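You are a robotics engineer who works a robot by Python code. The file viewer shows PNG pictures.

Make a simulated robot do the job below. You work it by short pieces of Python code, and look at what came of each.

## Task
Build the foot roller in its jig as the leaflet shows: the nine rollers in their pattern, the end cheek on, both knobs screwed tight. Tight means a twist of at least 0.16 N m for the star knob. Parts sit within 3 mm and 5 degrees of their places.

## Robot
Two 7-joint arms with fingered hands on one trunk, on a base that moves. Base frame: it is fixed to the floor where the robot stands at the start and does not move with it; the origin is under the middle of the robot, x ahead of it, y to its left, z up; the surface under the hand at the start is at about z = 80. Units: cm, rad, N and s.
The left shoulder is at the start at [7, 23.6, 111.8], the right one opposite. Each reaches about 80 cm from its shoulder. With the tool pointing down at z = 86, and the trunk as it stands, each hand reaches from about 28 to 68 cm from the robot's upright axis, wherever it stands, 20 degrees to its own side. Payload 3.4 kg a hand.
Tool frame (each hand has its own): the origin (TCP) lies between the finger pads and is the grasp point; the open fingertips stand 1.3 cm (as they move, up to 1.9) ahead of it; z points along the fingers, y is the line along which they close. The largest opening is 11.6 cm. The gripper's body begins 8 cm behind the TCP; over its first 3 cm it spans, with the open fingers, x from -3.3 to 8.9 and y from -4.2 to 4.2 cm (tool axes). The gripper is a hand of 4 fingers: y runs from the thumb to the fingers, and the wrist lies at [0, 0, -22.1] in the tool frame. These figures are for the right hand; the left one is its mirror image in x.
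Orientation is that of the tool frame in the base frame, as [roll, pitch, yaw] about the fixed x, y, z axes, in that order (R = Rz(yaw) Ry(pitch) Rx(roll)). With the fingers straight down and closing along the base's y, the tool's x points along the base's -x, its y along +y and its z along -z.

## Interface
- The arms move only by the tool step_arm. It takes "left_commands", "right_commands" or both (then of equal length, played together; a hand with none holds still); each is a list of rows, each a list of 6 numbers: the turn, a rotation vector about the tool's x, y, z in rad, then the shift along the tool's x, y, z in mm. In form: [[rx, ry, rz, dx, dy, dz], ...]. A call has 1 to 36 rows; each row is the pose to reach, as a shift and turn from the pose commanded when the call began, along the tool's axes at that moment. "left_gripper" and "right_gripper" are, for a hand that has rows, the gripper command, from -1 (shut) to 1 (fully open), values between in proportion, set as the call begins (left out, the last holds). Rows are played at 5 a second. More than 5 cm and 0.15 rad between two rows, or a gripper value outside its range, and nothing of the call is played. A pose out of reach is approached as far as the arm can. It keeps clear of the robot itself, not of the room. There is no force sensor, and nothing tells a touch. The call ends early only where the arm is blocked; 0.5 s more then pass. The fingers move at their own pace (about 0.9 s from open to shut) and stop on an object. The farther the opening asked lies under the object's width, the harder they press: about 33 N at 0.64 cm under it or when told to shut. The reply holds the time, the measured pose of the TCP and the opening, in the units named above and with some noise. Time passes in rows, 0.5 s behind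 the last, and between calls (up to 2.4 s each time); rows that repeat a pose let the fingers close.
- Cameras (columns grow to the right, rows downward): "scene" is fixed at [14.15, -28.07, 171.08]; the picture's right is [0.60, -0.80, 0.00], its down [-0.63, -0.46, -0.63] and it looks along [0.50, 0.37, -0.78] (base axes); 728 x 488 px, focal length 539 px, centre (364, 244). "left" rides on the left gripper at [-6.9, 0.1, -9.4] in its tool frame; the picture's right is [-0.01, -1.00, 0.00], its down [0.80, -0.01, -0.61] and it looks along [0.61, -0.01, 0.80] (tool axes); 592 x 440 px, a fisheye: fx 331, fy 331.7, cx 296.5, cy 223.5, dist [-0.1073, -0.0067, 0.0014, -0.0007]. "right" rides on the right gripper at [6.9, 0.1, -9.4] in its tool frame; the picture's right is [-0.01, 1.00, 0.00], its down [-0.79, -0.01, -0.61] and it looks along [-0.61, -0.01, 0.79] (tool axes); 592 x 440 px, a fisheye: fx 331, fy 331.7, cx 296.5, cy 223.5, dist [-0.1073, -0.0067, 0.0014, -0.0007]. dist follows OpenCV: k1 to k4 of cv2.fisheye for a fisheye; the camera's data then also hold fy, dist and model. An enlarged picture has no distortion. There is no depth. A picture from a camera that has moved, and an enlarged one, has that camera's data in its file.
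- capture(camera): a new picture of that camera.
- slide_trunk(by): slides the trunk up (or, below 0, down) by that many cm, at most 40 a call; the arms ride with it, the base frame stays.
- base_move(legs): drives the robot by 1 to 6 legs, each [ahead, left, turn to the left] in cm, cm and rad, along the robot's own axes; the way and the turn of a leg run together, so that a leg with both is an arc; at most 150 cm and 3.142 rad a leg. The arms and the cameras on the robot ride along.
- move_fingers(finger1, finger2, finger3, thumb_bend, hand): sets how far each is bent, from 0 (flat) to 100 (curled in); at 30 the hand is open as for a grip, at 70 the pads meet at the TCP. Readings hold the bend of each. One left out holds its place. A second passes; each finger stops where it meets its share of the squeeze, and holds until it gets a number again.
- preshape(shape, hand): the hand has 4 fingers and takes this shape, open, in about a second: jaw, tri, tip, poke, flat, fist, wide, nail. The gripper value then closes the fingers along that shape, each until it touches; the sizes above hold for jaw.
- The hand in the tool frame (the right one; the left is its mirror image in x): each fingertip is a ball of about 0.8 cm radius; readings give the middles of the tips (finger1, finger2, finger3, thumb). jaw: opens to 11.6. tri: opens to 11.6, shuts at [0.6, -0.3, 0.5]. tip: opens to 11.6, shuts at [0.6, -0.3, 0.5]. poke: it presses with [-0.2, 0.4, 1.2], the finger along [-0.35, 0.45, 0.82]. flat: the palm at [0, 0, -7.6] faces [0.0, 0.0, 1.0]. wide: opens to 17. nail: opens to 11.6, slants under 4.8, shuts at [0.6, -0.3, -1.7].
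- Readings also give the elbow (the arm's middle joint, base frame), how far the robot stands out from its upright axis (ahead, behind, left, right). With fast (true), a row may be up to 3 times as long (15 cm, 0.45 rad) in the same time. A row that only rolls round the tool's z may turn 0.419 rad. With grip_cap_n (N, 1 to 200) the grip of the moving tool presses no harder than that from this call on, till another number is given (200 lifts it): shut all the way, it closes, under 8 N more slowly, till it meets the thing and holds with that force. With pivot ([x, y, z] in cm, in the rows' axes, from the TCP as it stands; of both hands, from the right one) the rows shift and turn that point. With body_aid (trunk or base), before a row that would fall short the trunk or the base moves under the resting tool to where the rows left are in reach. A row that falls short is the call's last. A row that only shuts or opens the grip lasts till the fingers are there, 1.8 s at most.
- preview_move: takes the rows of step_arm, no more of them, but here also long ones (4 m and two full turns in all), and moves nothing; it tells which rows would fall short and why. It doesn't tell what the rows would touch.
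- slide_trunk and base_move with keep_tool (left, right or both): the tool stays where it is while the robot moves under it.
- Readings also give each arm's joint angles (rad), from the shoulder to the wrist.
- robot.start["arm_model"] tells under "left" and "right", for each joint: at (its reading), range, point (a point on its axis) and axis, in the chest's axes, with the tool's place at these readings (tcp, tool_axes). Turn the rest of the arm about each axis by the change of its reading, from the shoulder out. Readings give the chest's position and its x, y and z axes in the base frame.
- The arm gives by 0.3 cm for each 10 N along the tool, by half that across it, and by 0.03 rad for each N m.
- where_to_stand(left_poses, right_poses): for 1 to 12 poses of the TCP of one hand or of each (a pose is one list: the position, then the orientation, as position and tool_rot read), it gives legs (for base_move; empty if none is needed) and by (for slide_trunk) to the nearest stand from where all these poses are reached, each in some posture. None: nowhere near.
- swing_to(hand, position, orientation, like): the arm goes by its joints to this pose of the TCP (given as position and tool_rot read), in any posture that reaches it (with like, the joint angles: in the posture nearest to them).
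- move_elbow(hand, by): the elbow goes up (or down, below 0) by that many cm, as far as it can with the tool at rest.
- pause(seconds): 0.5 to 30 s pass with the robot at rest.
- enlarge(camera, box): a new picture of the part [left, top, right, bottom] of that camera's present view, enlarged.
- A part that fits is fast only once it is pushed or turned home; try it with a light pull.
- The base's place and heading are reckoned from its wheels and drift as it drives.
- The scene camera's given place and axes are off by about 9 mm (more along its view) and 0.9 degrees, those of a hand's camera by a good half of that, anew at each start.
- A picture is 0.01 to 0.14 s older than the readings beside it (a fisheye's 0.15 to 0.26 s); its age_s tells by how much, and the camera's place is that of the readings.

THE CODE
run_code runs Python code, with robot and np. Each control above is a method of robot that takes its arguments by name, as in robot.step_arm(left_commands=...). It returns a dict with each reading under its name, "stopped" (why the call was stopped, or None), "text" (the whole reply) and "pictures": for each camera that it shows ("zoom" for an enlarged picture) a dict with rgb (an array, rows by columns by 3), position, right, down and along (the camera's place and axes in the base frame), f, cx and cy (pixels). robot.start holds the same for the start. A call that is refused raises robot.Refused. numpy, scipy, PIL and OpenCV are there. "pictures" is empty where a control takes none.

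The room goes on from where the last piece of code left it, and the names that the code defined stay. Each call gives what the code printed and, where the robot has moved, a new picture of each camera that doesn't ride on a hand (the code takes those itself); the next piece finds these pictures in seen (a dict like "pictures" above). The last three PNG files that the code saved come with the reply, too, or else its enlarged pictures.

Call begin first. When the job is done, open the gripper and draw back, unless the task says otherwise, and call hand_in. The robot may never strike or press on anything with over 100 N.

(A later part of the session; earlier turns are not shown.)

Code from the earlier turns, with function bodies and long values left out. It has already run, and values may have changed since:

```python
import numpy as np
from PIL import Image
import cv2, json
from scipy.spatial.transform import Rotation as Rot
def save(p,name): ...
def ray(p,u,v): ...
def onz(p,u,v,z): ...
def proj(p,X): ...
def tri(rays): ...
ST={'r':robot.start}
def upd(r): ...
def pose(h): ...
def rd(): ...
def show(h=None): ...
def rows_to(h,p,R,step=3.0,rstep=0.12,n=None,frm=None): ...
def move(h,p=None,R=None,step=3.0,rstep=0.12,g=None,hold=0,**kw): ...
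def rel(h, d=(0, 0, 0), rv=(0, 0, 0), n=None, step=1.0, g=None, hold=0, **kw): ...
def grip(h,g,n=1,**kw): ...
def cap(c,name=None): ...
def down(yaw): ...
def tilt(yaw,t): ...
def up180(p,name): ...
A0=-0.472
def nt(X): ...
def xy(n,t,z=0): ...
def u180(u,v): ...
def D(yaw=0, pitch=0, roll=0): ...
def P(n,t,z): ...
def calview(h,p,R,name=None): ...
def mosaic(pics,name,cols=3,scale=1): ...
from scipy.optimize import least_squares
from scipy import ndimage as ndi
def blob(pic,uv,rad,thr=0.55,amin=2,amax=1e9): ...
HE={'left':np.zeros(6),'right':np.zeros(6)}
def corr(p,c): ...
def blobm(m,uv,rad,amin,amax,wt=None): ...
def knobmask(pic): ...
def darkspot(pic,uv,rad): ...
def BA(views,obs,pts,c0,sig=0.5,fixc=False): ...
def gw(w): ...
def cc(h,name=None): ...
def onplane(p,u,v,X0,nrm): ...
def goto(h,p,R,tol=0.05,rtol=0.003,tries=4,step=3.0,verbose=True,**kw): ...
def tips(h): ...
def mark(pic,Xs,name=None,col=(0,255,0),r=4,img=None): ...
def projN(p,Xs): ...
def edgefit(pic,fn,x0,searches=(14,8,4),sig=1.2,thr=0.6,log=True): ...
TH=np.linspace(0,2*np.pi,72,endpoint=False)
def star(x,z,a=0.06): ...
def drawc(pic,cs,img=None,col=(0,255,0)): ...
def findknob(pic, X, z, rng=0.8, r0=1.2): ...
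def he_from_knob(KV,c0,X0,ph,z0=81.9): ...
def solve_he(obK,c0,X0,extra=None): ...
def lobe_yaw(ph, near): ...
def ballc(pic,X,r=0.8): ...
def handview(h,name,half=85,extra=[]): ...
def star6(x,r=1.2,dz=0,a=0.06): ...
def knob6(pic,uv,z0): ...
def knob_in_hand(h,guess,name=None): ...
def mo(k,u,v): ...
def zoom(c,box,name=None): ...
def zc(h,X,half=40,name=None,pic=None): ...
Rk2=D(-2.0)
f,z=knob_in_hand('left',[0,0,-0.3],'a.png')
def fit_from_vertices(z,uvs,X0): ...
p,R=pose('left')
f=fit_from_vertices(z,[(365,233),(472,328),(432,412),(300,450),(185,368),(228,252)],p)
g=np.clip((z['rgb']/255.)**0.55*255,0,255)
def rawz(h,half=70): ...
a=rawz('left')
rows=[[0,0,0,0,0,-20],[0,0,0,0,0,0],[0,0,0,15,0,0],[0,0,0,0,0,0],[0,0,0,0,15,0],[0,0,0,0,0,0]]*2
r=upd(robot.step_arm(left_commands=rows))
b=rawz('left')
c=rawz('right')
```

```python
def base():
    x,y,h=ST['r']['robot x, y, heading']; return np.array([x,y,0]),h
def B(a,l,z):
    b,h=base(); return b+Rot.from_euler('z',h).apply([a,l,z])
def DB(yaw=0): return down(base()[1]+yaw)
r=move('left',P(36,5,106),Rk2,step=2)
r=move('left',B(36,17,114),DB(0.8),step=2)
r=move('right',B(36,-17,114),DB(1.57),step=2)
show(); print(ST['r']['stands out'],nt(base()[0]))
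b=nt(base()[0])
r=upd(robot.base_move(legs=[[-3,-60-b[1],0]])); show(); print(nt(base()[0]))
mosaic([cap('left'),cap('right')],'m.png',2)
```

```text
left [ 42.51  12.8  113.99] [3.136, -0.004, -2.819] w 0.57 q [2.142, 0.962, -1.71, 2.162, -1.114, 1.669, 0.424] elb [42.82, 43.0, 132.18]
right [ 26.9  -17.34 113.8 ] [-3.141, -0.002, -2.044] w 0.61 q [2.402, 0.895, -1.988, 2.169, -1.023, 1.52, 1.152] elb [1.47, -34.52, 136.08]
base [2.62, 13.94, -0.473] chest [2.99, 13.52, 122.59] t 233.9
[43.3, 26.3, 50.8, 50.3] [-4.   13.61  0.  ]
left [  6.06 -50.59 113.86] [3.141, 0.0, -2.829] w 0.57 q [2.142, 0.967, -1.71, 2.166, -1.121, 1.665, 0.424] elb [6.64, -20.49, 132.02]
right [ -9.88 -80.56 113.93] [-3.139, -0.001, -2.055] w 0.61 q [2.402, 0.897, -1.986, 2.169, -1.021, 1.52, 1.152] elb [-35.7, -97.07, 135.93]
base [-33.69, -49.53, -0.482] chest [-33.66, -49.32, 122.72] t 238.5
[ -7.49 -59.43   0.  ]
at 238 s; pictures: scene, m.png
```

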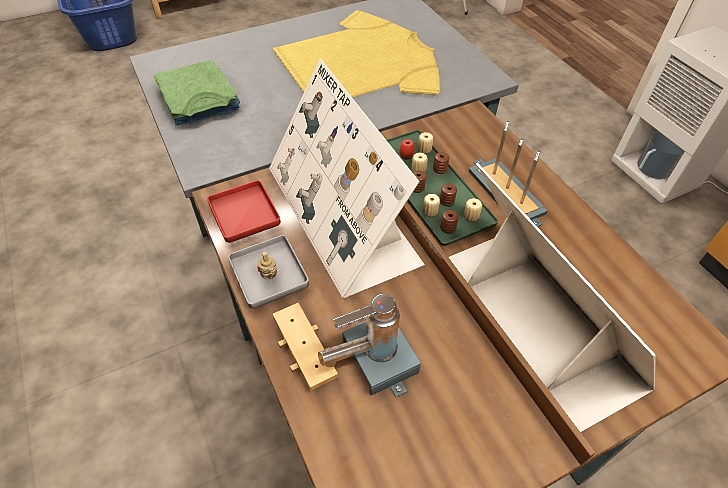

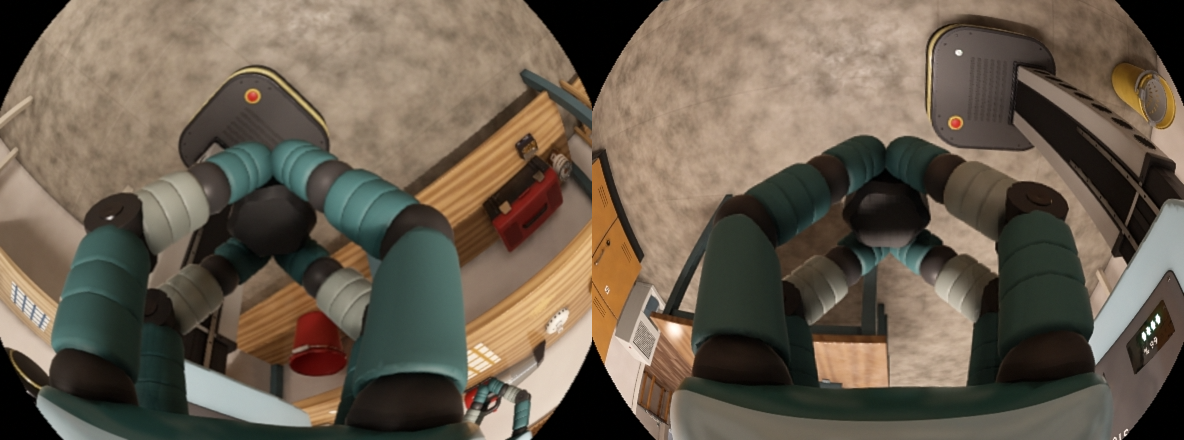

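```python
pr=cc('right'); print('bucket',nt(onz(pr,535,80,0)),'bench corner',nt(onz(pr,296,338,80)))
b=nt(base()[0]); h=base()[1]
r=upd(robot.base_move(legs=[[0,0,A0-h],[138-b[0],0,0]])); show(); print(nt(base()[0]))
pr=cc('right');pl=cc('left')
mosaic([pl,pr],'m.png',2)
```

```text
bucket [-91.31 -75.19  -0.  ] bench corner [ 28.98 -15.07  80.  ]
left [ 135.52 -113.44  114.02] [3.14, 0.001, -2.8] w 0.57 q [2.143, 0.969, -1.71, 2.168, -1.119, 1.665, 0.426] elb [135.16, -83.15, 131.93]
right [ 120.53 -143.95  113.77] [-3.141, 0.0, -2.023] w 0.61 q [2.403, 0.897, -1.986, 2.171, -1.021, 1.52, 1.152] elb [95.26, -161.27, 136.03]
base [95.74, -113.33, -0.456] chest [95.93, -113.48, 122.74] t 247.2
[136.8  -57.41   0.  ]
at 247 s; pictures: scene, m.png
```

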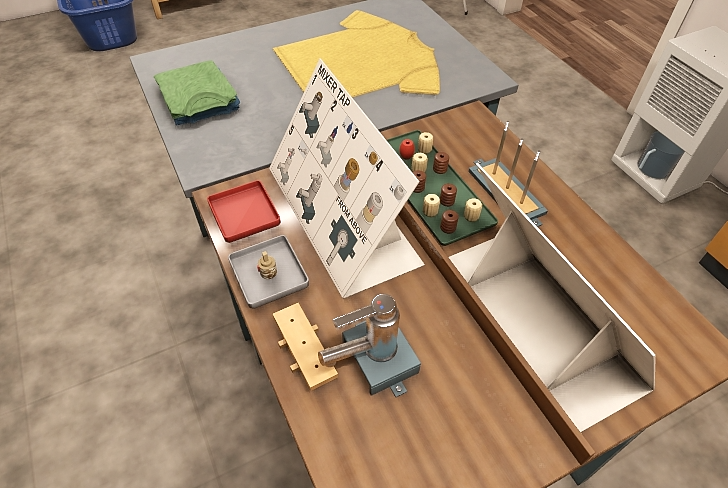

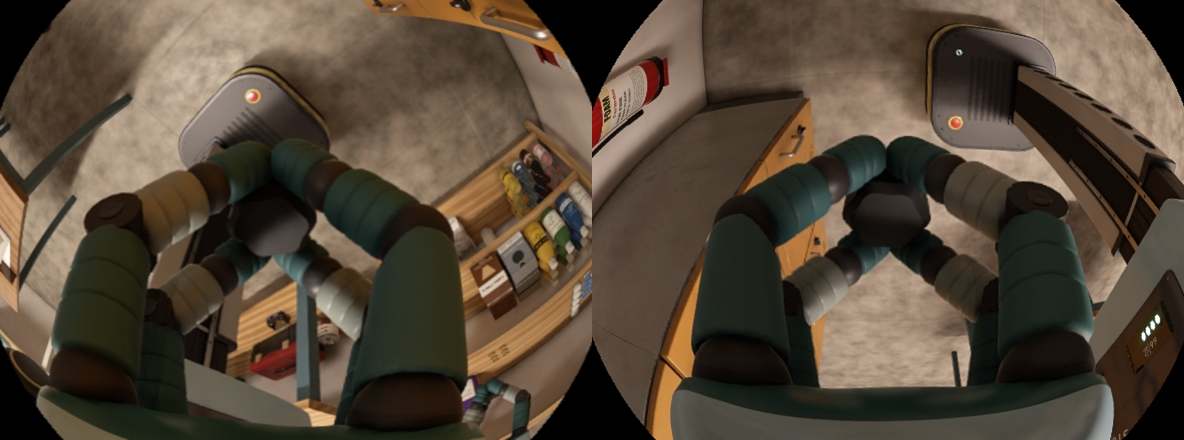

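```python
lk=nt(onz(pr,210,92,0)); leg=nt(onz(pl,131,97,0)); b=nt(base()[0])
print('locker corner',lk,'bench leg',leg,'base',b)
if lk[0]-b[0]>60:
    h=base()[1]
    r=upd(robot.base_move(legs=[[0,0,(A0+np.pi-h)/2],[0,0,(A0+np.pi-h)/2]])); show(); print(nt(base()[0]))
    pr=cc('right');pl=cc('left')
    mosaic([pl,pr],'m.png',2)
```

```text
locker corner [205.53 -50.6    0.  ] bench leg [108.07  -6.9   -0.  ] base [136.8  -57.41   0.  ]
left [  55.84 -113.96  113.93] [-3.139, -0.002, 0.36] w 0.57 q [2.142, 0.967, -1.71, 2.166, -1.121, 1.665, 0.424] elb [56.5, -144.33, 131.96]
right [ 70.39 -83.2  113.84] [-3.14, 0.0, 1.133] w 0.61 q [2.402, 0.895, -1.986, 2.168, -1.021, 1.52, 1.152] elb [95.34, -65.24, 135.7]
base [95.52, -113.54, 2.706] chest [95.41, -113.28, 122.7] t 255.0
[136.7 -57.7   0. ]
at 255 s; pictures: scene, m.png
```

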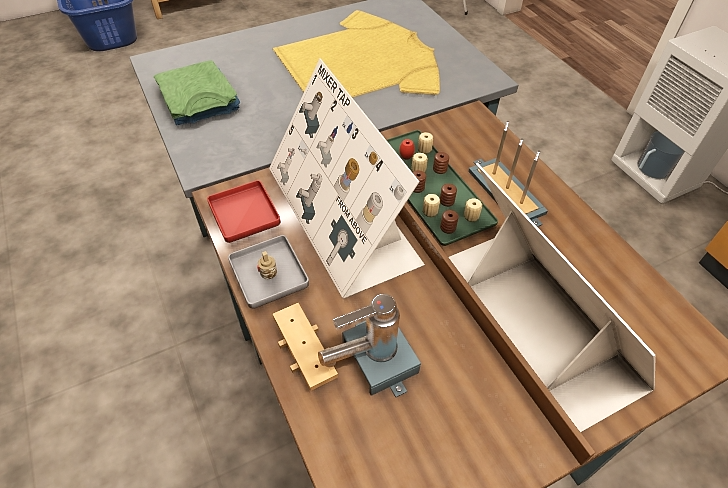

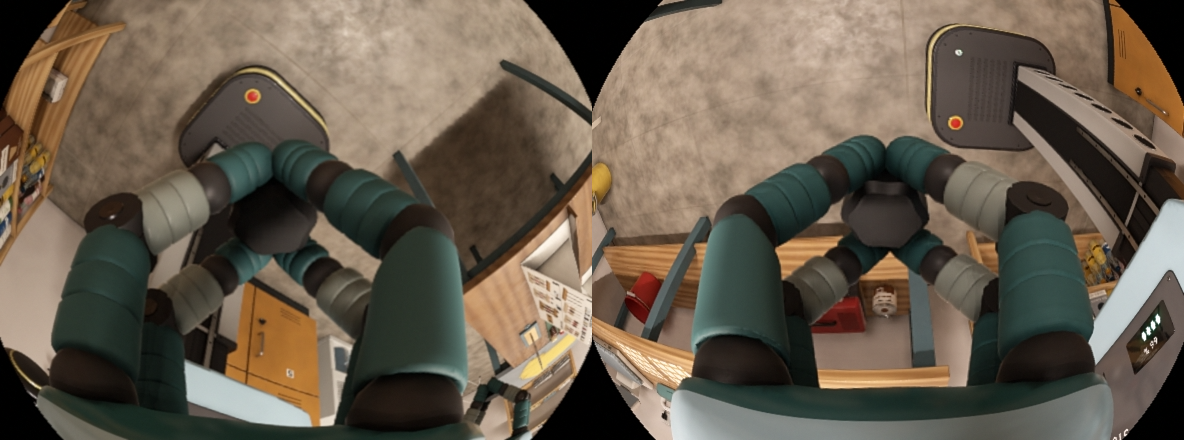

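```python
h=base()[1]
r=upd(robot.base_move(legs=[[0,0,A0+np.pi-h],[-13,0,0],[0,-85,0]])); show(); print(nt(base()[0]))
pr=cc('right');pl=cc('left')
mosaic([pl,pr],'m.png',2)
```

```text
left [107.53 -38.89 114.19] [-3.141, -0.002, 0.315] w 0.57 q [2.142, 0.967, -1.71, 2.166, -1.121, 1.665, 0.424] elb [107.05, -69.38, 132.13]
right [123.35  -8.81 113.89] [-3.14, 0.004, 1.091] w 0.61 q [2.402, 0.895, -1.986, 2.169, -1.021, 1.52, 1.152] elb [148.36, 7.91, 135.99]
base [147.33, -40.09, 2.663] chest [147.2, -40.07, 122.77] t 261.0
[149.45  31.28   0.  ]
at 261 s; pictures: scene, m.png
```

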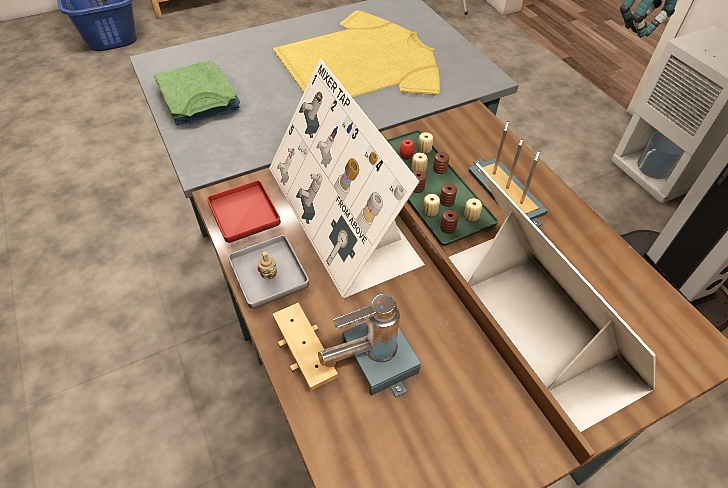

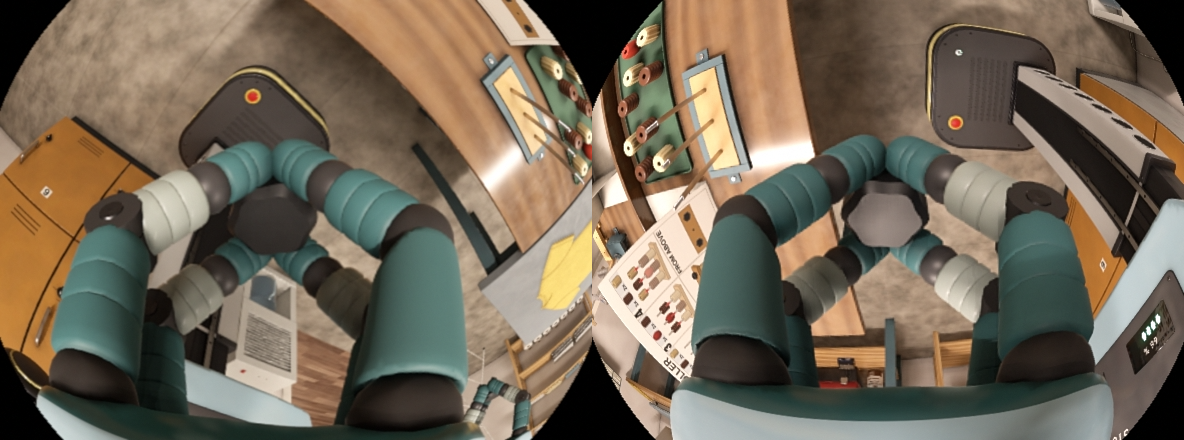

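```python
for n,(pp,u,v,z) in dict(e1=(pr,196,2,79.8),e2=(pr,222,160,79.8),corner=(pr,271,334,79.8),r1=(pr,112,89,81.5),r2=(pr,120,121,81.5),r3=(pr,129,151,81.5),le1=(pl,307,2,79.8),le2=(pl,522,250,79.8)).items():
    print(n,nt(onz(pp,u,v,z)))
r=move('left',B(33,19,108),DB(2.2),step=2); r=move('left',B(35,19,104),DB(2.9),step=2); rd(); show('left')
pl=cc('left'); up180(pl,'a.png')
```

```text
e1 [100.83  59.28  79.8 ]
e2 [102.72  33.91  79.8 ]
corner [107.08 -11.35  79.8 ]
r1 [86.77 48.6  81.5 ]
r2 [87.33 43.03 81.5 ]
r3 [87.88 37.72 81.5 ]
le1 [105.35   9.28  79.8 ]
le2 [98.92 76.29 79.8 ]
left [107.51 -40.97 103.95] [3.138, 0.005, 2.419] w 0.52 q [2.126, 1.045, -2.026, 2.321, -1.342, 1.415, 2.524] elb [107.32, -71.34, 130.33]
base [147.31, -40.12, 2.663] chest [146.98, -40.04, 122.89] t 267.0
at 267 s; pictures: scene, a.png
```

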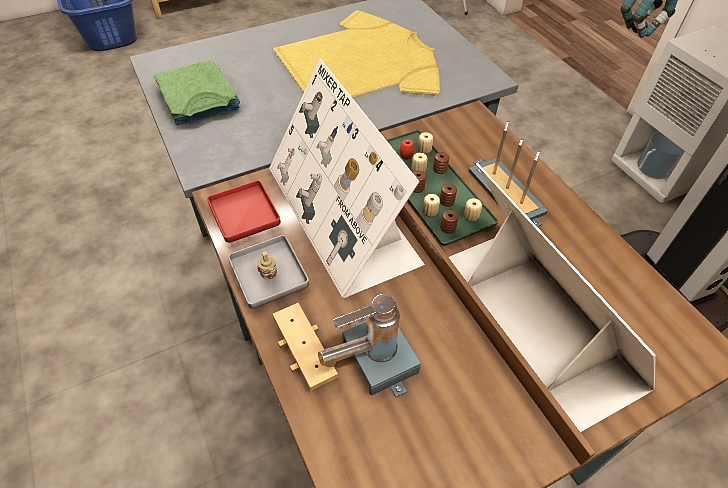

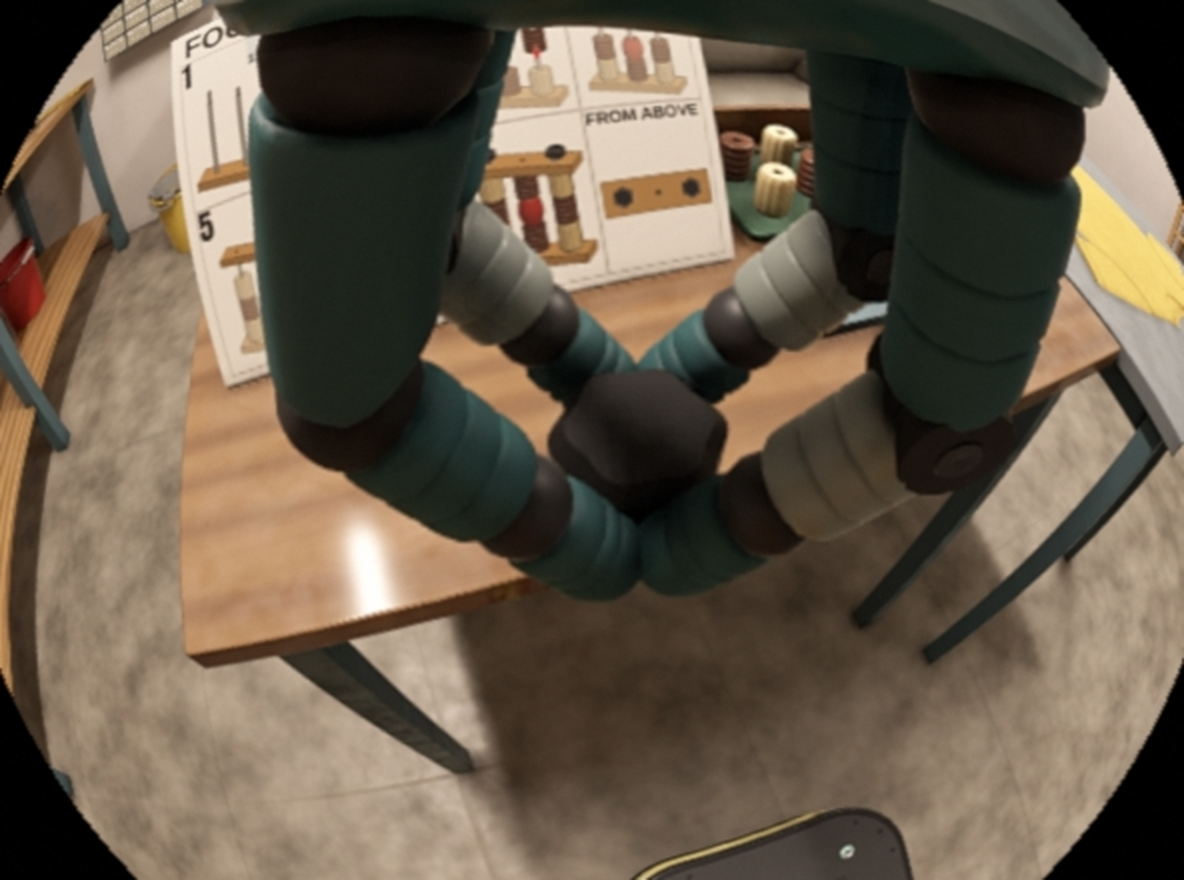

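```python
O=xy(87.33,43.03,0).copy(); OLD_A0=A0; A0=-0.472+0.092+np.pi
def nt(X):
    X=np.array(X,float); c,s=np.cos(A0),np.sin(A0); x,y=X[0]-O[0],X[1]-O[1]
    return np.array([x*c+y*s,-x*s+y*c,X[2] if len(X)>2 else 0])
def xy(n,t,z=0):
    c,s=np.cos(A0),np.sin(A0); return np.array([O[0]+n*c-t*s,O[1]+n*s+t*c,z])
def vw(v): return Rot.from_euler('z',-A0).apply(v)   # vector into work axes
def wv(v): return Rot.from_euler('z',A0).apply(v)
def goto(h,p,R,tol=0.05,rtol=0.003,tries=4,step=3.0,verbose=True,**kw):
    p=np.array(p,float)
    for i in range(tries):
        r=move(h,p,R,step=step,hold=1,**kw); kw.pop('g',None)
        pp,RR=pose(h); e=np.linalg.norm(pp-p); er=np.linalg.norm((RR.inv()*R).as_rotvec())
        if verbose: print('  goto',h,i,vw(pp-p),round(er,4))
        if r.get('stopped') or (e<tol and er<rtol): break
    return r
def drive_to(a,l,yaw=0):
    b,h=base(); d=Rot.from_euler('z',-h).apply(xy(a,l)-b); dh=(A0+yaw-h+np.pi)%(2*np.pi)-np.pi
    d2=Rot.from_euler('z',-dh).apply(d)
    r=upd(robot.base_move(legs=[[0,0,float(dh)],[float(d2[0]),float(d2[1]),0]])); print('base',nt(base()[0]),round((base()[1]-A0+np.pi)%(2*np.pi)-np.pi,3)); return r
print(nt(base()[0]))
r=move('left',B(32,22,114),DB(1.57),step=2); r=move('right',B(32,-22,114),DB(1.57),step=2)
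r=drive_to(-42,0); show()
pr=cc('right');pl=cc('left')
mosaic([pl,pr],'m.png',2)
```

```text
[-60.77  17.44   0.  ]
base [-41.95  -0.29   0.  ] -0.007
left [ 98.52 -25.08 113.98] [-3.137, -0.003, 1.188] w 0.52 q [2.239, 1.199, -1.752, 2.334, -1.093, 1.719, 1.154] elb [102.35, -54.73, 130.33]
right [115.06  15.91 114.08] [-3.139, 0.0, 1.183] w 0.65 q [2.47, 1.185, -1.998, 2.334, -1.059, 1.656, 1.1] elb [139.86, 33.33, 132.34]
base [136.41, -16.67, 2.755] chest [136.23, -16.91, 122.85] t 274.4
at 274 s; pictures: scene, m.png
```

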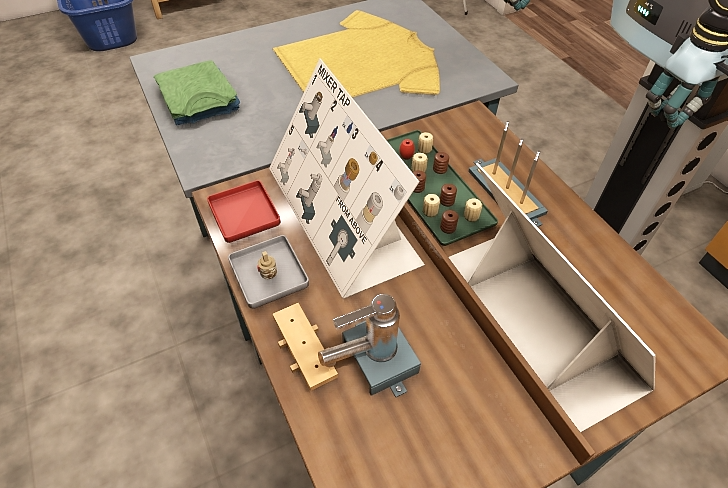

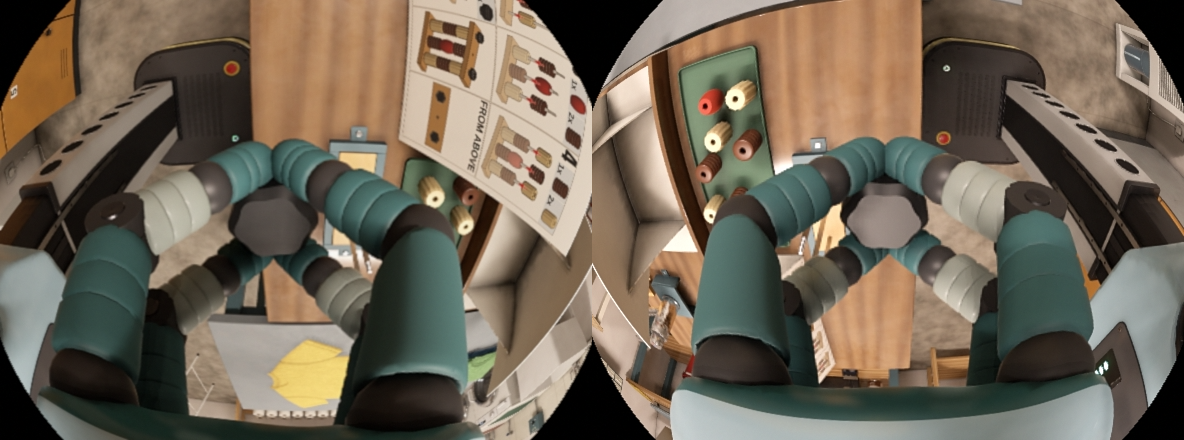

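```python
for n,(pp,u,v,z) in dict(e1=(pr,330,10,79.8),e2=(pr,318,360,79.8),tray=(pr,165,50,81),tray2=(pr,180,190,81),leaf=(pl,410,10,79.8),leaf2=(pl,400,140,79.8),le1=(pl,250,5,79.8),le2=(pl,268,320,79.8)).items():
    print(n,nt(onz(pp,u,v,z)))
r=upd(robot.slide_trunk(by=-7))
r=move('right',P(-6,-24,86),D(1.57),step=2.5)
r=goto('right',P(-6,-24,82.2),D(1.57),step=1,tries=2)
r=move('left',P(-7,24,86),D(1.57),step=2.5)
r=goto('left',P(-7,24,82.7),D(1.57),step=1,tries=2)
show()
mosaic([cap('left'),cap('right')],'m.png',2)
```

```text
e1 [-14.85 -30.89  79.8 ]
e2 [-15.17  50.69  79.8 ]
tray [  7.54 -27.04  81.  ]
tray2 [ 8.48 -4.11 81.  ]
leaf [ 6.53 31.25 79.8 ]
leaf2 [ 6.72 10.49 79.8 ]
le1 [-14.81  30.3   79.8 ]
le2 [-14.72 -32.76  79.8 ]
  goto right 0 [ 0.06  0.17 -0.3 ] 0.0039
  goto right 1 [-0.05  0.   -0.03] 0.0109
  goto left 0 [0.04 0.13 0.15] 0.0044
  goto left 1 [ 0.11 -0.13 -0.03] 0.0114
left [ 94.89 -26.1   82.67] [3.138, 0.009, 1.196] w 0.34 q [1.656, 1.187, -2.08, 2.257, -1.831, 1.229, 1.121] elb [100.17, -53.91, 116.1]
right [111.84  18.67  82.16] [3.137, 0.008, 1.183] w 0.61 q [1.688, 1.131, -2.126, 2.199, -1.799, 1.175, 1.098] elb [134.91, 34.91, 116.49]
base [136.41, -16.67, 2.755] chest [136.15, -16.64, 116.41] t 285.4
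at 285 s; pictures: scene, m.png
```

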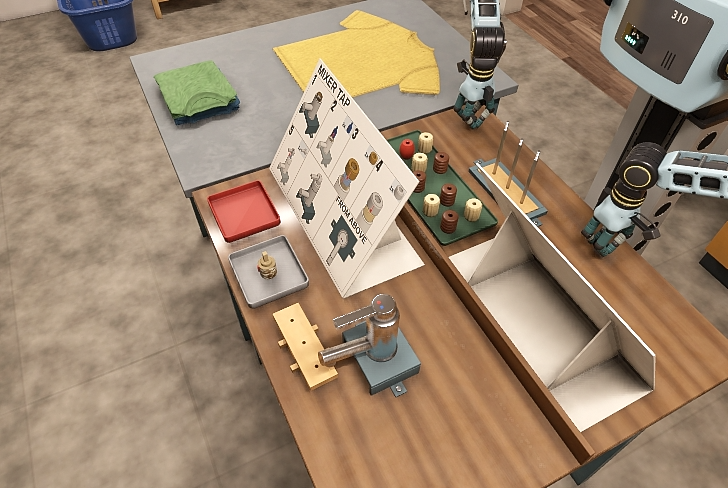

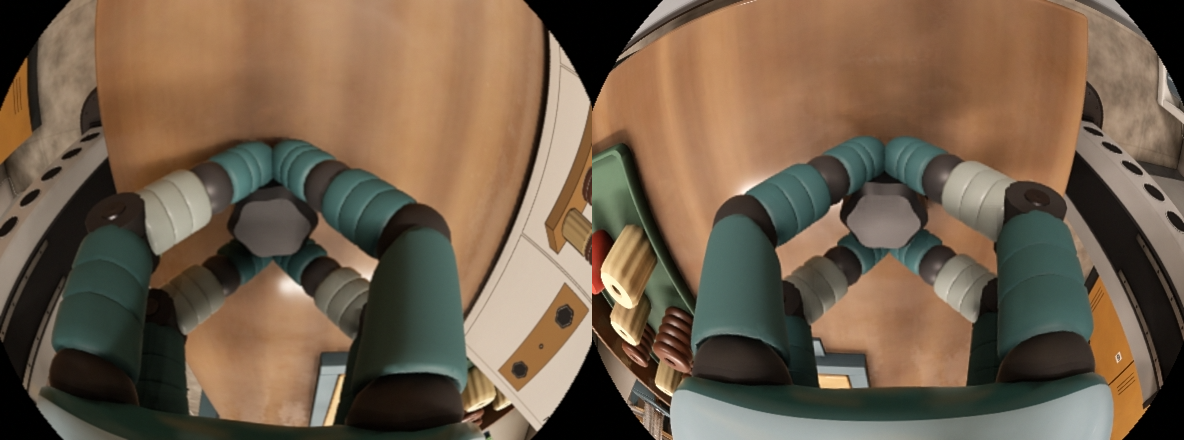

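```python
def lower_to(h,z,step=0.25):
    p,R=pose(h); r=rel(h,[0,0,z-p[2]],step=step,hold=1); print(h,'z',pose(h)[0][2]); return r
lower_to('right',81.5); r=grip('right',gw(1.5),n=3); r=grip('right',gw(3.5),n=3)
lower_to('left',81.8); r=grip('left',gw(1.5),n=3); r=grip('left',gw(3.5),n=3)
r=rel('right',[0,0,6],step=1); r=rel('left',[0,0,6],step=1); rd()
zr=corr(zc('right',P(-6,-24,81.8),50),HE['right']); zl=corr(zc('left',P(-7,24,81.8),50),HE['left'])
KN={}
for h,z,X in [('right',zr,P(-6,-24,81.8)),('left',zl,P(-7,24,81.8))]:
    f0=findknob(z,X,81.8,rng=0.6); f=edgefit(z,lambda x:star([x[0],x[1],1.2,x[3]],x[2]),[f0[0][0],f0[0][1],81.8,f0[0][3]],searches=(3,2,2),thr=0.3)
    KN[h]=f[0]; print(h,nt(f[0][:3]),f[0][3],f[1:])
mosaic([zl,zr],'m.png',2,0.6)
```

```text
right z 81.56
left z 81.91
right [ -5.68 -24.14  81.87] 0.4282362777717906 (0.04942356424450361, 1.0)
left [-6.2  23.76 81.9 ] 0.0008977571218076132 (0.5718109448826231, 0.5555555555555556)
at 298 s; pictures: scene, m.png
```

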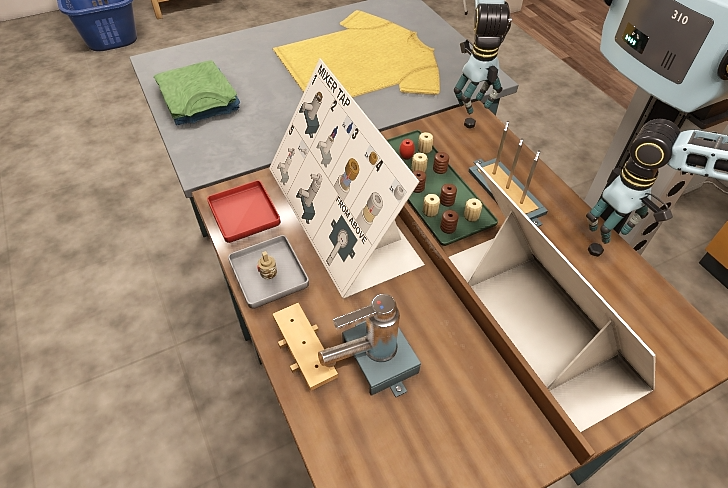

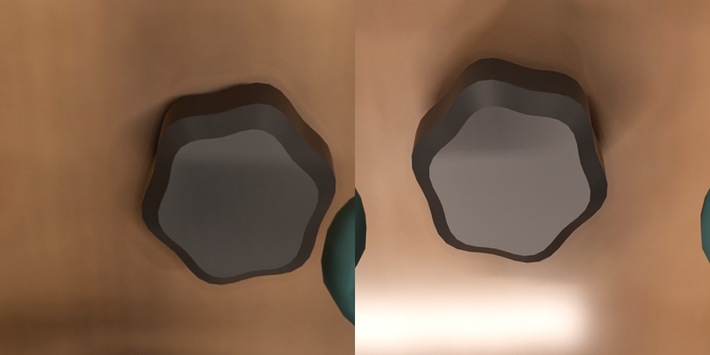

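```python
r=move('right',P(-7,-24,102),D(1.57),step=2.5,g=1)
r=move('left',P(-7,27,100),D(2.3),step=2.5,g=1)
r=move('left',P(-6,30,101),D(3.14,0.42),step=2.5); rd(); show('left')
pl=cc('left'); up180(pl,'a.png')
```

```text
left [ 92.02 -30.72 100.74] [-3.114, -0.307, 2.539] w 11.55 q [1.974, 1.667, -1.712, 2.505, -1.59, 1.524, 2.204] elb [110.57, -61.64, 115.87]
base [136.41, -16.67, 2.755] chest [136.21, -16.83, 116.17] t 304.0
at 304 s; pictures: scene, a.png
```

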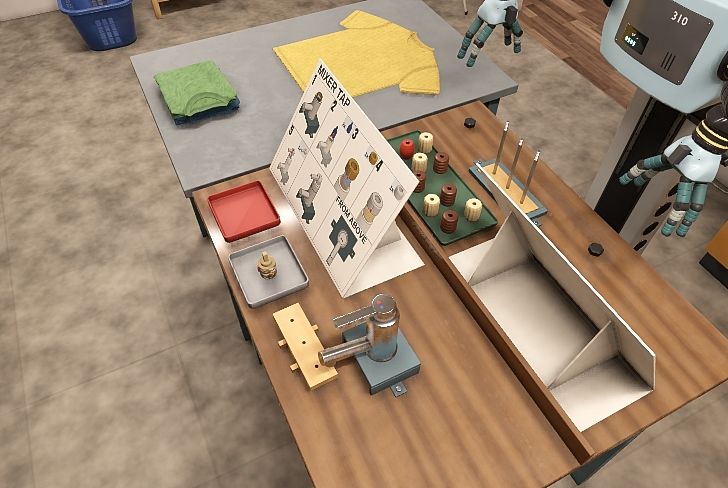

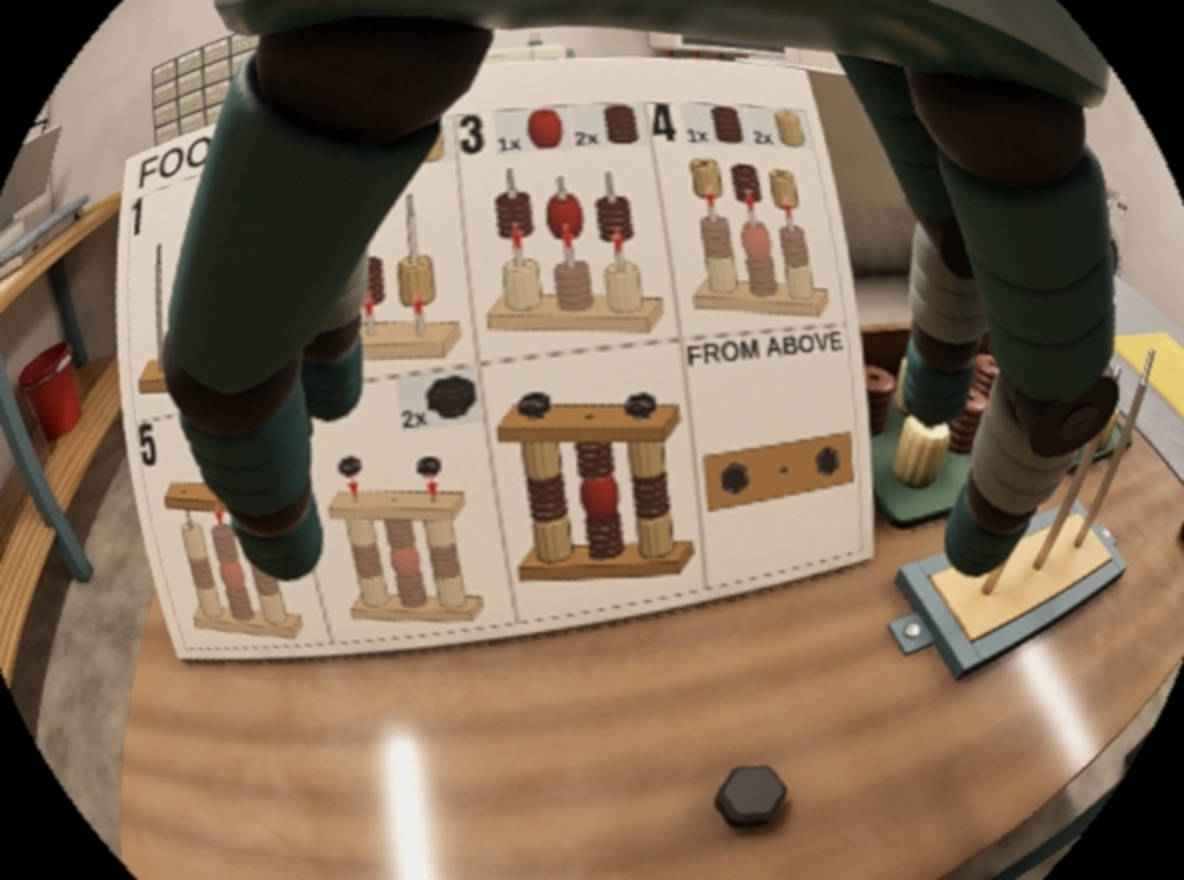

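```python
def r180(p): return {'rgb':p['rgb'][::-1,::-1]}
a=zoom('left',[150,260,380,420]); b=zoom('left',[150,120,380,280])
r=move('left',P(-5,42,101),D(2.9,0.3),step=2.5); rd(); show('left')
pl=cc('left')
c=zoom('left',[190,130,450,400])
mosaic([r180(a),r180(b)],'a.png',2); save(r180(c),'b.png')
```

```text
left [ 86.43 -42.39 100.69] [-3.065, -0.295, 2.511] w 11.55 q [2.058, 1.908, -1.787, 2.258, -1.651, 1.573, 1.695] elb [116.11, -62.87, 113.2]
base [136.41, -16.67, 2.755] chest [136.25, -16.85, 116.66] t 306.2
at 306 s; pictures: scene, a.png, b.png
```

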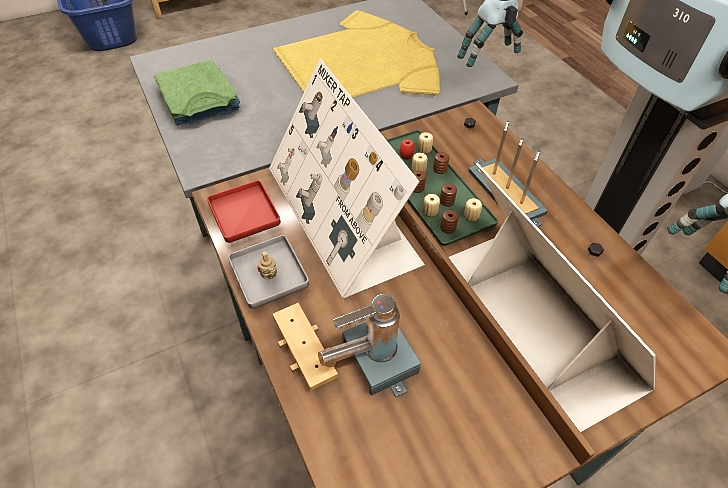

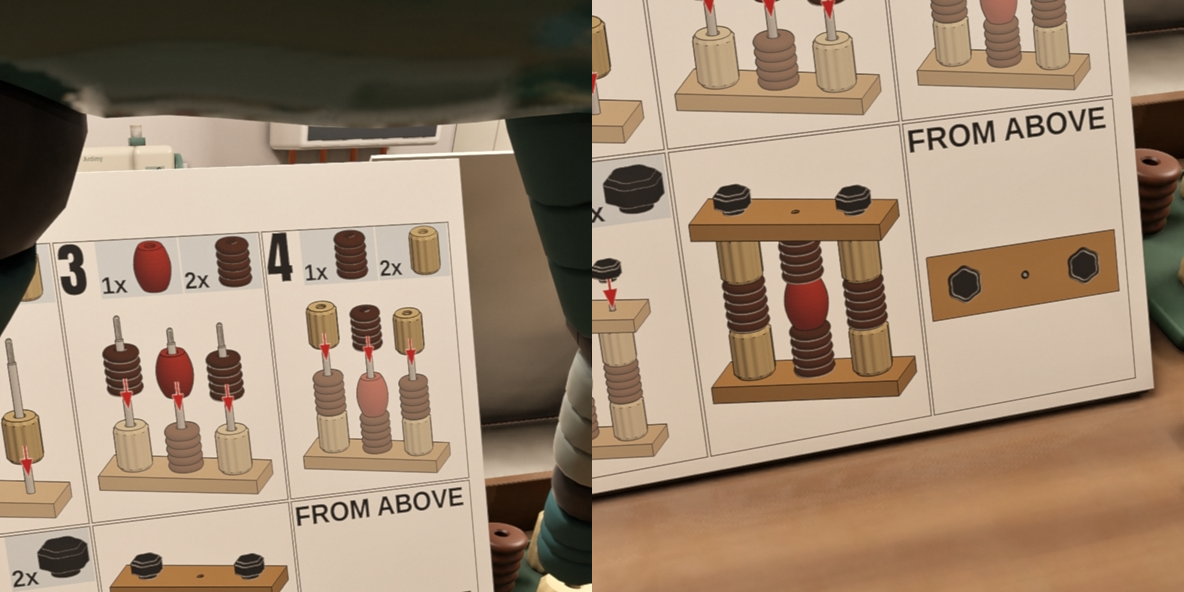

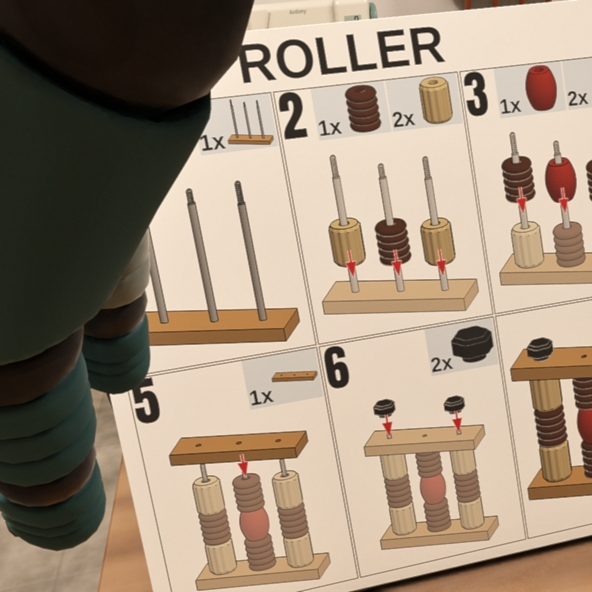

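```python
r=move('left',P(-7,28,102),D(1.57),step=2.5)
r=upd(robot.slide_trunk(by=-3))
SV=[]
for (a,l,z,R) in [(8,-12,102,D(0)),(13,-14,100,D(1.57)),(17,-12,102,D(3.0))]:
    move('right',P(a,l,z),R,step=2.5); rd(); rd(); show('right')
    pic=cc('right'); zz=corr(zc('right',P(15,-11,82),125,pic=pic),HE['right']); SV.append((pic,zz))
mosaic([s[1] for s in SV],'a.png',3); mosaic([s[0] for s in SV],'b.png',3)
```

```text
right [ 94.65  12.77 102.07] [-3.137, 0.0, -0.371] w 11.63 q [2.047, 0.518, -1.871, 1.534, -1.162, 1.539, 2.503] elb [121.86, 26.68, 123.96]
base [136.41, -16.67, 2.755] chest [136.2, -16.9, 113.35] t 315.5
right [90.22 16.59 99.93] [3.141, -0.004, 1.183] w 11.63 q [1.885, 0.457, -1.773, 1.271, -1.288, 1.597, 0.789] elb [119.79, 25.96, 120.7]
base [136.41, -16.67, 2.755] chest [136.1, -16.84, 113.27] t 319.9
right [ 86.07  16.05 102.1 ] [-3.141, 0.0, 2.623] w 11.63 q [1.827, 0.264, -1.662, 0.929, -1.36, 1.696, -0.77] elb [116.05, 21.46, 119.88]
base [136.41, -16.67, 2.755] chest [136.08, -16.85, 113.27] t 323.8
at 324 s; pictures: scene, a.png, b.png
```

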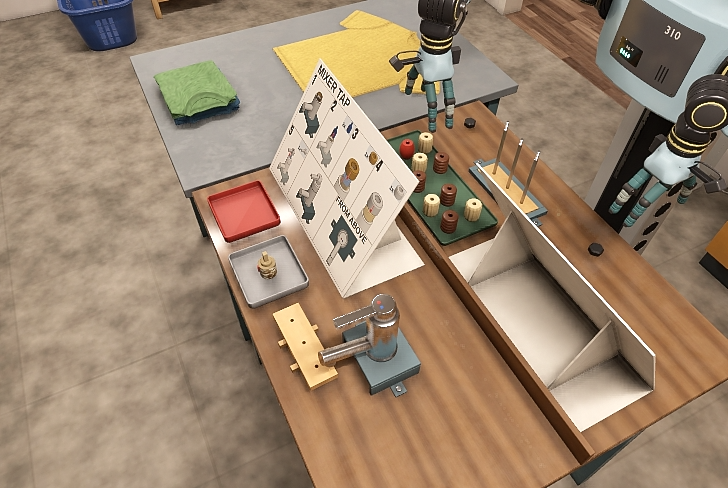

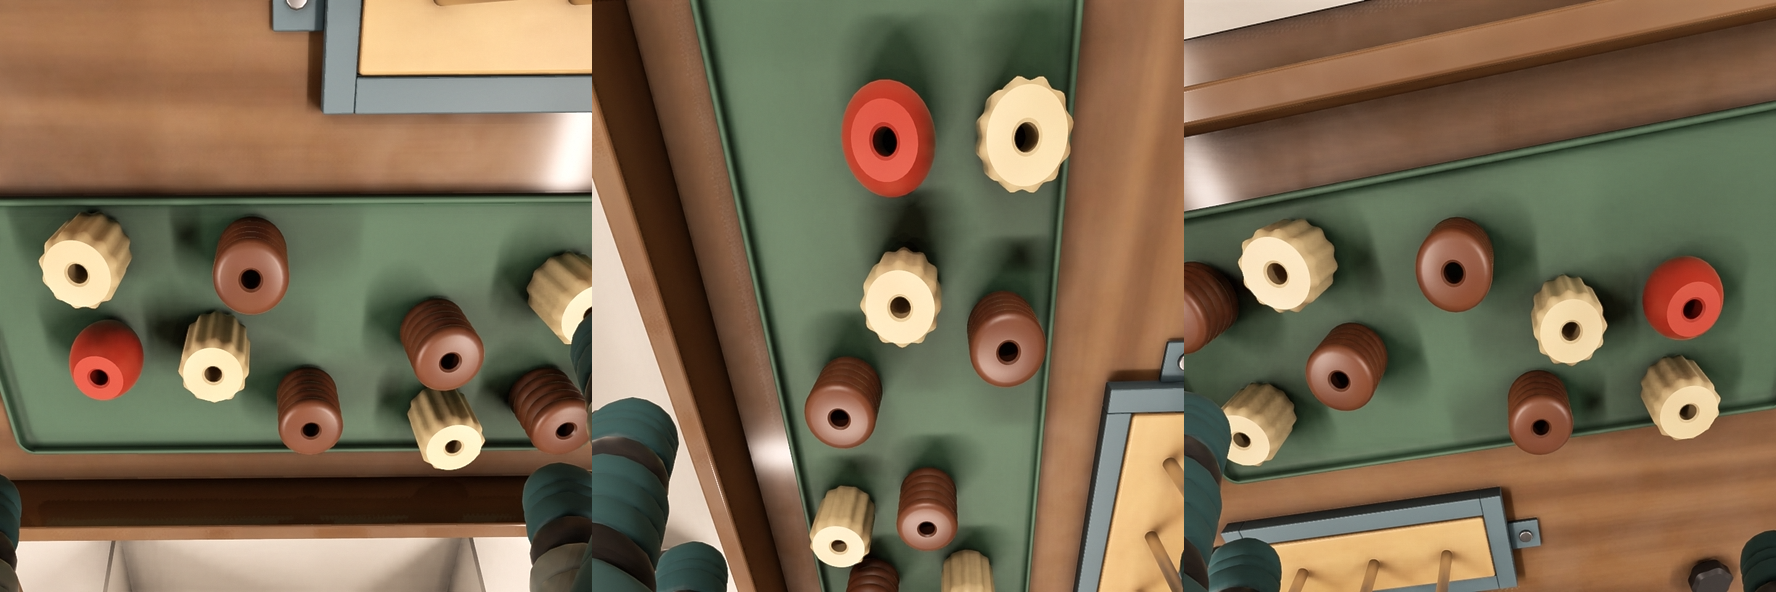

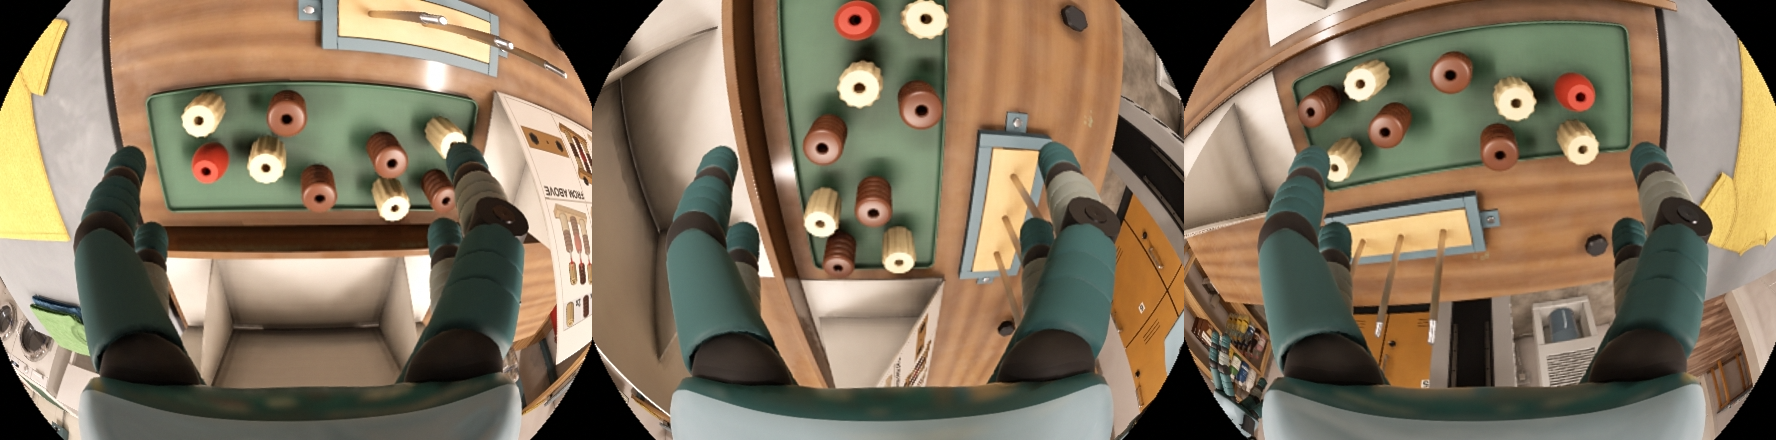

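```python
z0,z1,z2=[s[1] for s in SV]; f0_,f1_,f2_=[s[0] for s in SV]
obsR={'c1':[(z0,77,273),(z1,1026-592,136),(z2,1689-1184,412)],'r':[(z0,99,377),(z1,884-592,141),(z2,1694-1184,308)],
'c2':[(z0,213,374),(z1,900-592,307),(z2,1571-1184,330)],'b1':[(z0,250,279),(z1,1008-592,351),(z2,1541-1184,428)],
'b2':[(z0,311,430),(z1,839-592,419),(z2,1452-1184,272)],'b3':[(z0,450,362),(z1,927-592,529),(z2,1338-1184,380)],
'c3':[(z0,453,447),(z1,838-592,546),(z2,1276-1184,272)],'b4':[(z0,566,430),(f1_,837-592,268),(f2_,1314-1184,110)],'c4':[(f1_,900-592,262),(z2,1241-1184,439)]}
RO={}
for k,l in obsR.items():
    X,e=tri([ray(*o) for o in l]); RO[k]=X; print(k,nt(X),np.round(e,2))
def circ(x,z=None): return np.c_[x[0]+x[2]*np.cos(TH),x[1]+x[2]*np.sin(TH),np.full(len(TH),x[3] if z is None else z)]
for k,rs in [('r',[0.4,0.53,0.95]),('c1',[0.4,0.53,1.3])]:
    for r0 in rs:
        f=edgefit(z1,lambda x:circ(x,RO[k][2]),[RO[k][0],RO[k][1],r0],searches=(3,2,2)); print(k,r0,nt(f[0][:2]),f[0][2].round(3),np.round(f[1:],2))
for n,(pp,u,v,z) in dict(trayA=(f0_,150,98,80.6),trayB=(f0_,475,97,80.6),trayC=(f0_,170,209,80.6),div=(f0_,300,238,83)).items(): print(n,nt(onz(pp,u,v,z)))
for n,l in dict(rodR=[(f0_,447,22),(f2_,1431-1184,343)],rodM=[(f0_,514,48),(f2_,1378-1184,337)],baseR=[(f0_,369,13),(f2_,1443-1184,233),(f1_,1014-592,177)],baseM=[(f2_,1400-1184,238),(f1_,1004-592,219)],baseL=[(f2_,1361-1184,243),(f1_,997-592,254)]).items():
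    X,e=tri([ray(*o) for o in l]); print(n,nt(X),np.round(e,2))
```

```text
c1 [ 10.13 -20.93  84.37] [0.16 0.05 0.11]
r [ 15.51 -20.86  84.36] [0.17 0.05 0.13]
c2 [ 15.34 -14.94  84.36] [0.15 0.05 0.11]
b1 [ 10.4  -12.93  84.43] [0.15 0.05 0.1 ]
b2 [18.76 -9.71 84.42] [0.13 0.04 0.09]
b3 [14.62 -2.85 84.48] [0.15 0.06 0.09]
c3 [19.94 -1.67 84.39] [0.14 0.05 0.1 ]
b4 [18.82  4.14 84.43] [0.32 0.09 0.37]
c4 [12.07  3.63 84.2 ] [0.02 0.02]
r 0.4 [ 15.48 -20.89   0.  ] 0.445 [0.03 1.  ]
r 0.53 [ 15.48 -20.89   0.  ] 0.451 [0. 1.]
Traceback (most recent call last):
  File "code44", line 13, in <module>
    f=edgefit(z1,lambda x:circ(x,RO[k][2]),[RO[k][0],RO[k][1],r0],searches=(3,2,2)); print(k,r0,nt(f[0][:2]),f[0][2].round(3),np.round(f[1:],2))
                                                                                                   ~^^^
TypeError: 'NoneType' object is not subscriptable
at 324 s; pictures: none, as the robot has not moved
```

```python
def darkcirc(pic,X,r=0.45,srch=0.5):
    # centre of a dark bore near X: blob centroid, then edge fit
    uv=proj(pic,X); H,W=pic['rgb'].shape[:2]; d=np.linalg.norm(X-pic['position']); s=pic['f']/d
    if not(1.2*s<uv[0]<W-1.2*s and 1.2*s<uv[1]<H-1.2*s): return None
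    best=None
    g=cv2.GaussianBlur(pic['rgb'].astype(np.float32).max(2),(0,0),1)
    for dx in np.arange(-srch,srch+.01,0.05):
        for dy in np.arange(-srch,srch+.01,0.05):
            a=projN(pic,circ([X[0]+dx,X[1]+dy,r*0.75],X[2])[::4]); b=projN(pic,circ([X[0]+dx,X[1]+dy,r*1.6],X[2])[::4])
            sc=np.mean(np.log(5+ndi.map_coordinates(g,b.T[::-1],order=1,mode='nearest')))-np.mean(np.log(5+ndi.map_coordinates(g,a.T[::-1],order=1,mode='nearest')))
            if best is None or sc>best[0]: best=(sc,dx,dy)
    if best[0]<0.4: return None
    S=max(2,int(0.08*s))
    f=edgefit(pic,lambda x:circ([x[0],x[1],r],X[2]),[X[0]+best[1],X[1]+best[2]],searches=(S+1,S,2),sig=0.8)
    if f is None or f[2]<0.7: return None
    return np.r_[f[0],X[2]],f[1],f[2]
RAW=[]
for (a,l,z,R) in [(12,-12,102,D(0)),(11,-16,93,D(0)),(15,-20,92,D(0.8)),(15,-20,94,D(1.57)),(15,-22,92,D(1.57,0,0.35)),(14,-16,98,D(1.57,0,-0.3)),(16,-16,93,D(2.4)),(15,-14,93,D(3.14)),(15,-14,100,D(3.14,-0.3)),(13,-12,100,D(3.9)),(13,-13,100,D(4.6)),(13,-14,102,D(3.14,0.15))]:
    move('right',P(a,l,z),R,step=2.5); r=rd(); rd()
    zz=zoom('right',[176,40,416,280]); RAW.append(zz)
    if ST['r'].get('stopped'): break
obs=[]
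for j,zz in enumerate(RAW):
    c=corr(zz,HE['right'])
    for k,X in RO.items():
        f=darkcirc(c,np.r_[X[:2],84.3])
        if f is not None: obs.append((j,k,proj(c,f[0])))
print(len(obs),[sum(o[0]==j for o in obs) for j in range(len(RAW))])
mosaic([{'rgb':mark(corr(zz,HE['right']),[onz(corr(zz,HE['right']),*o[2],84.3) for o in obs if o[0]==j],r=8)} for j,zz in enumerate(RAW)],'m.png',4,0.5)
```

```text
62 [7, 5, 4, 5, 7, 5, 6, 5, 4, 4, 5, 5]
at 363 s; pictures: scene, m.png
```

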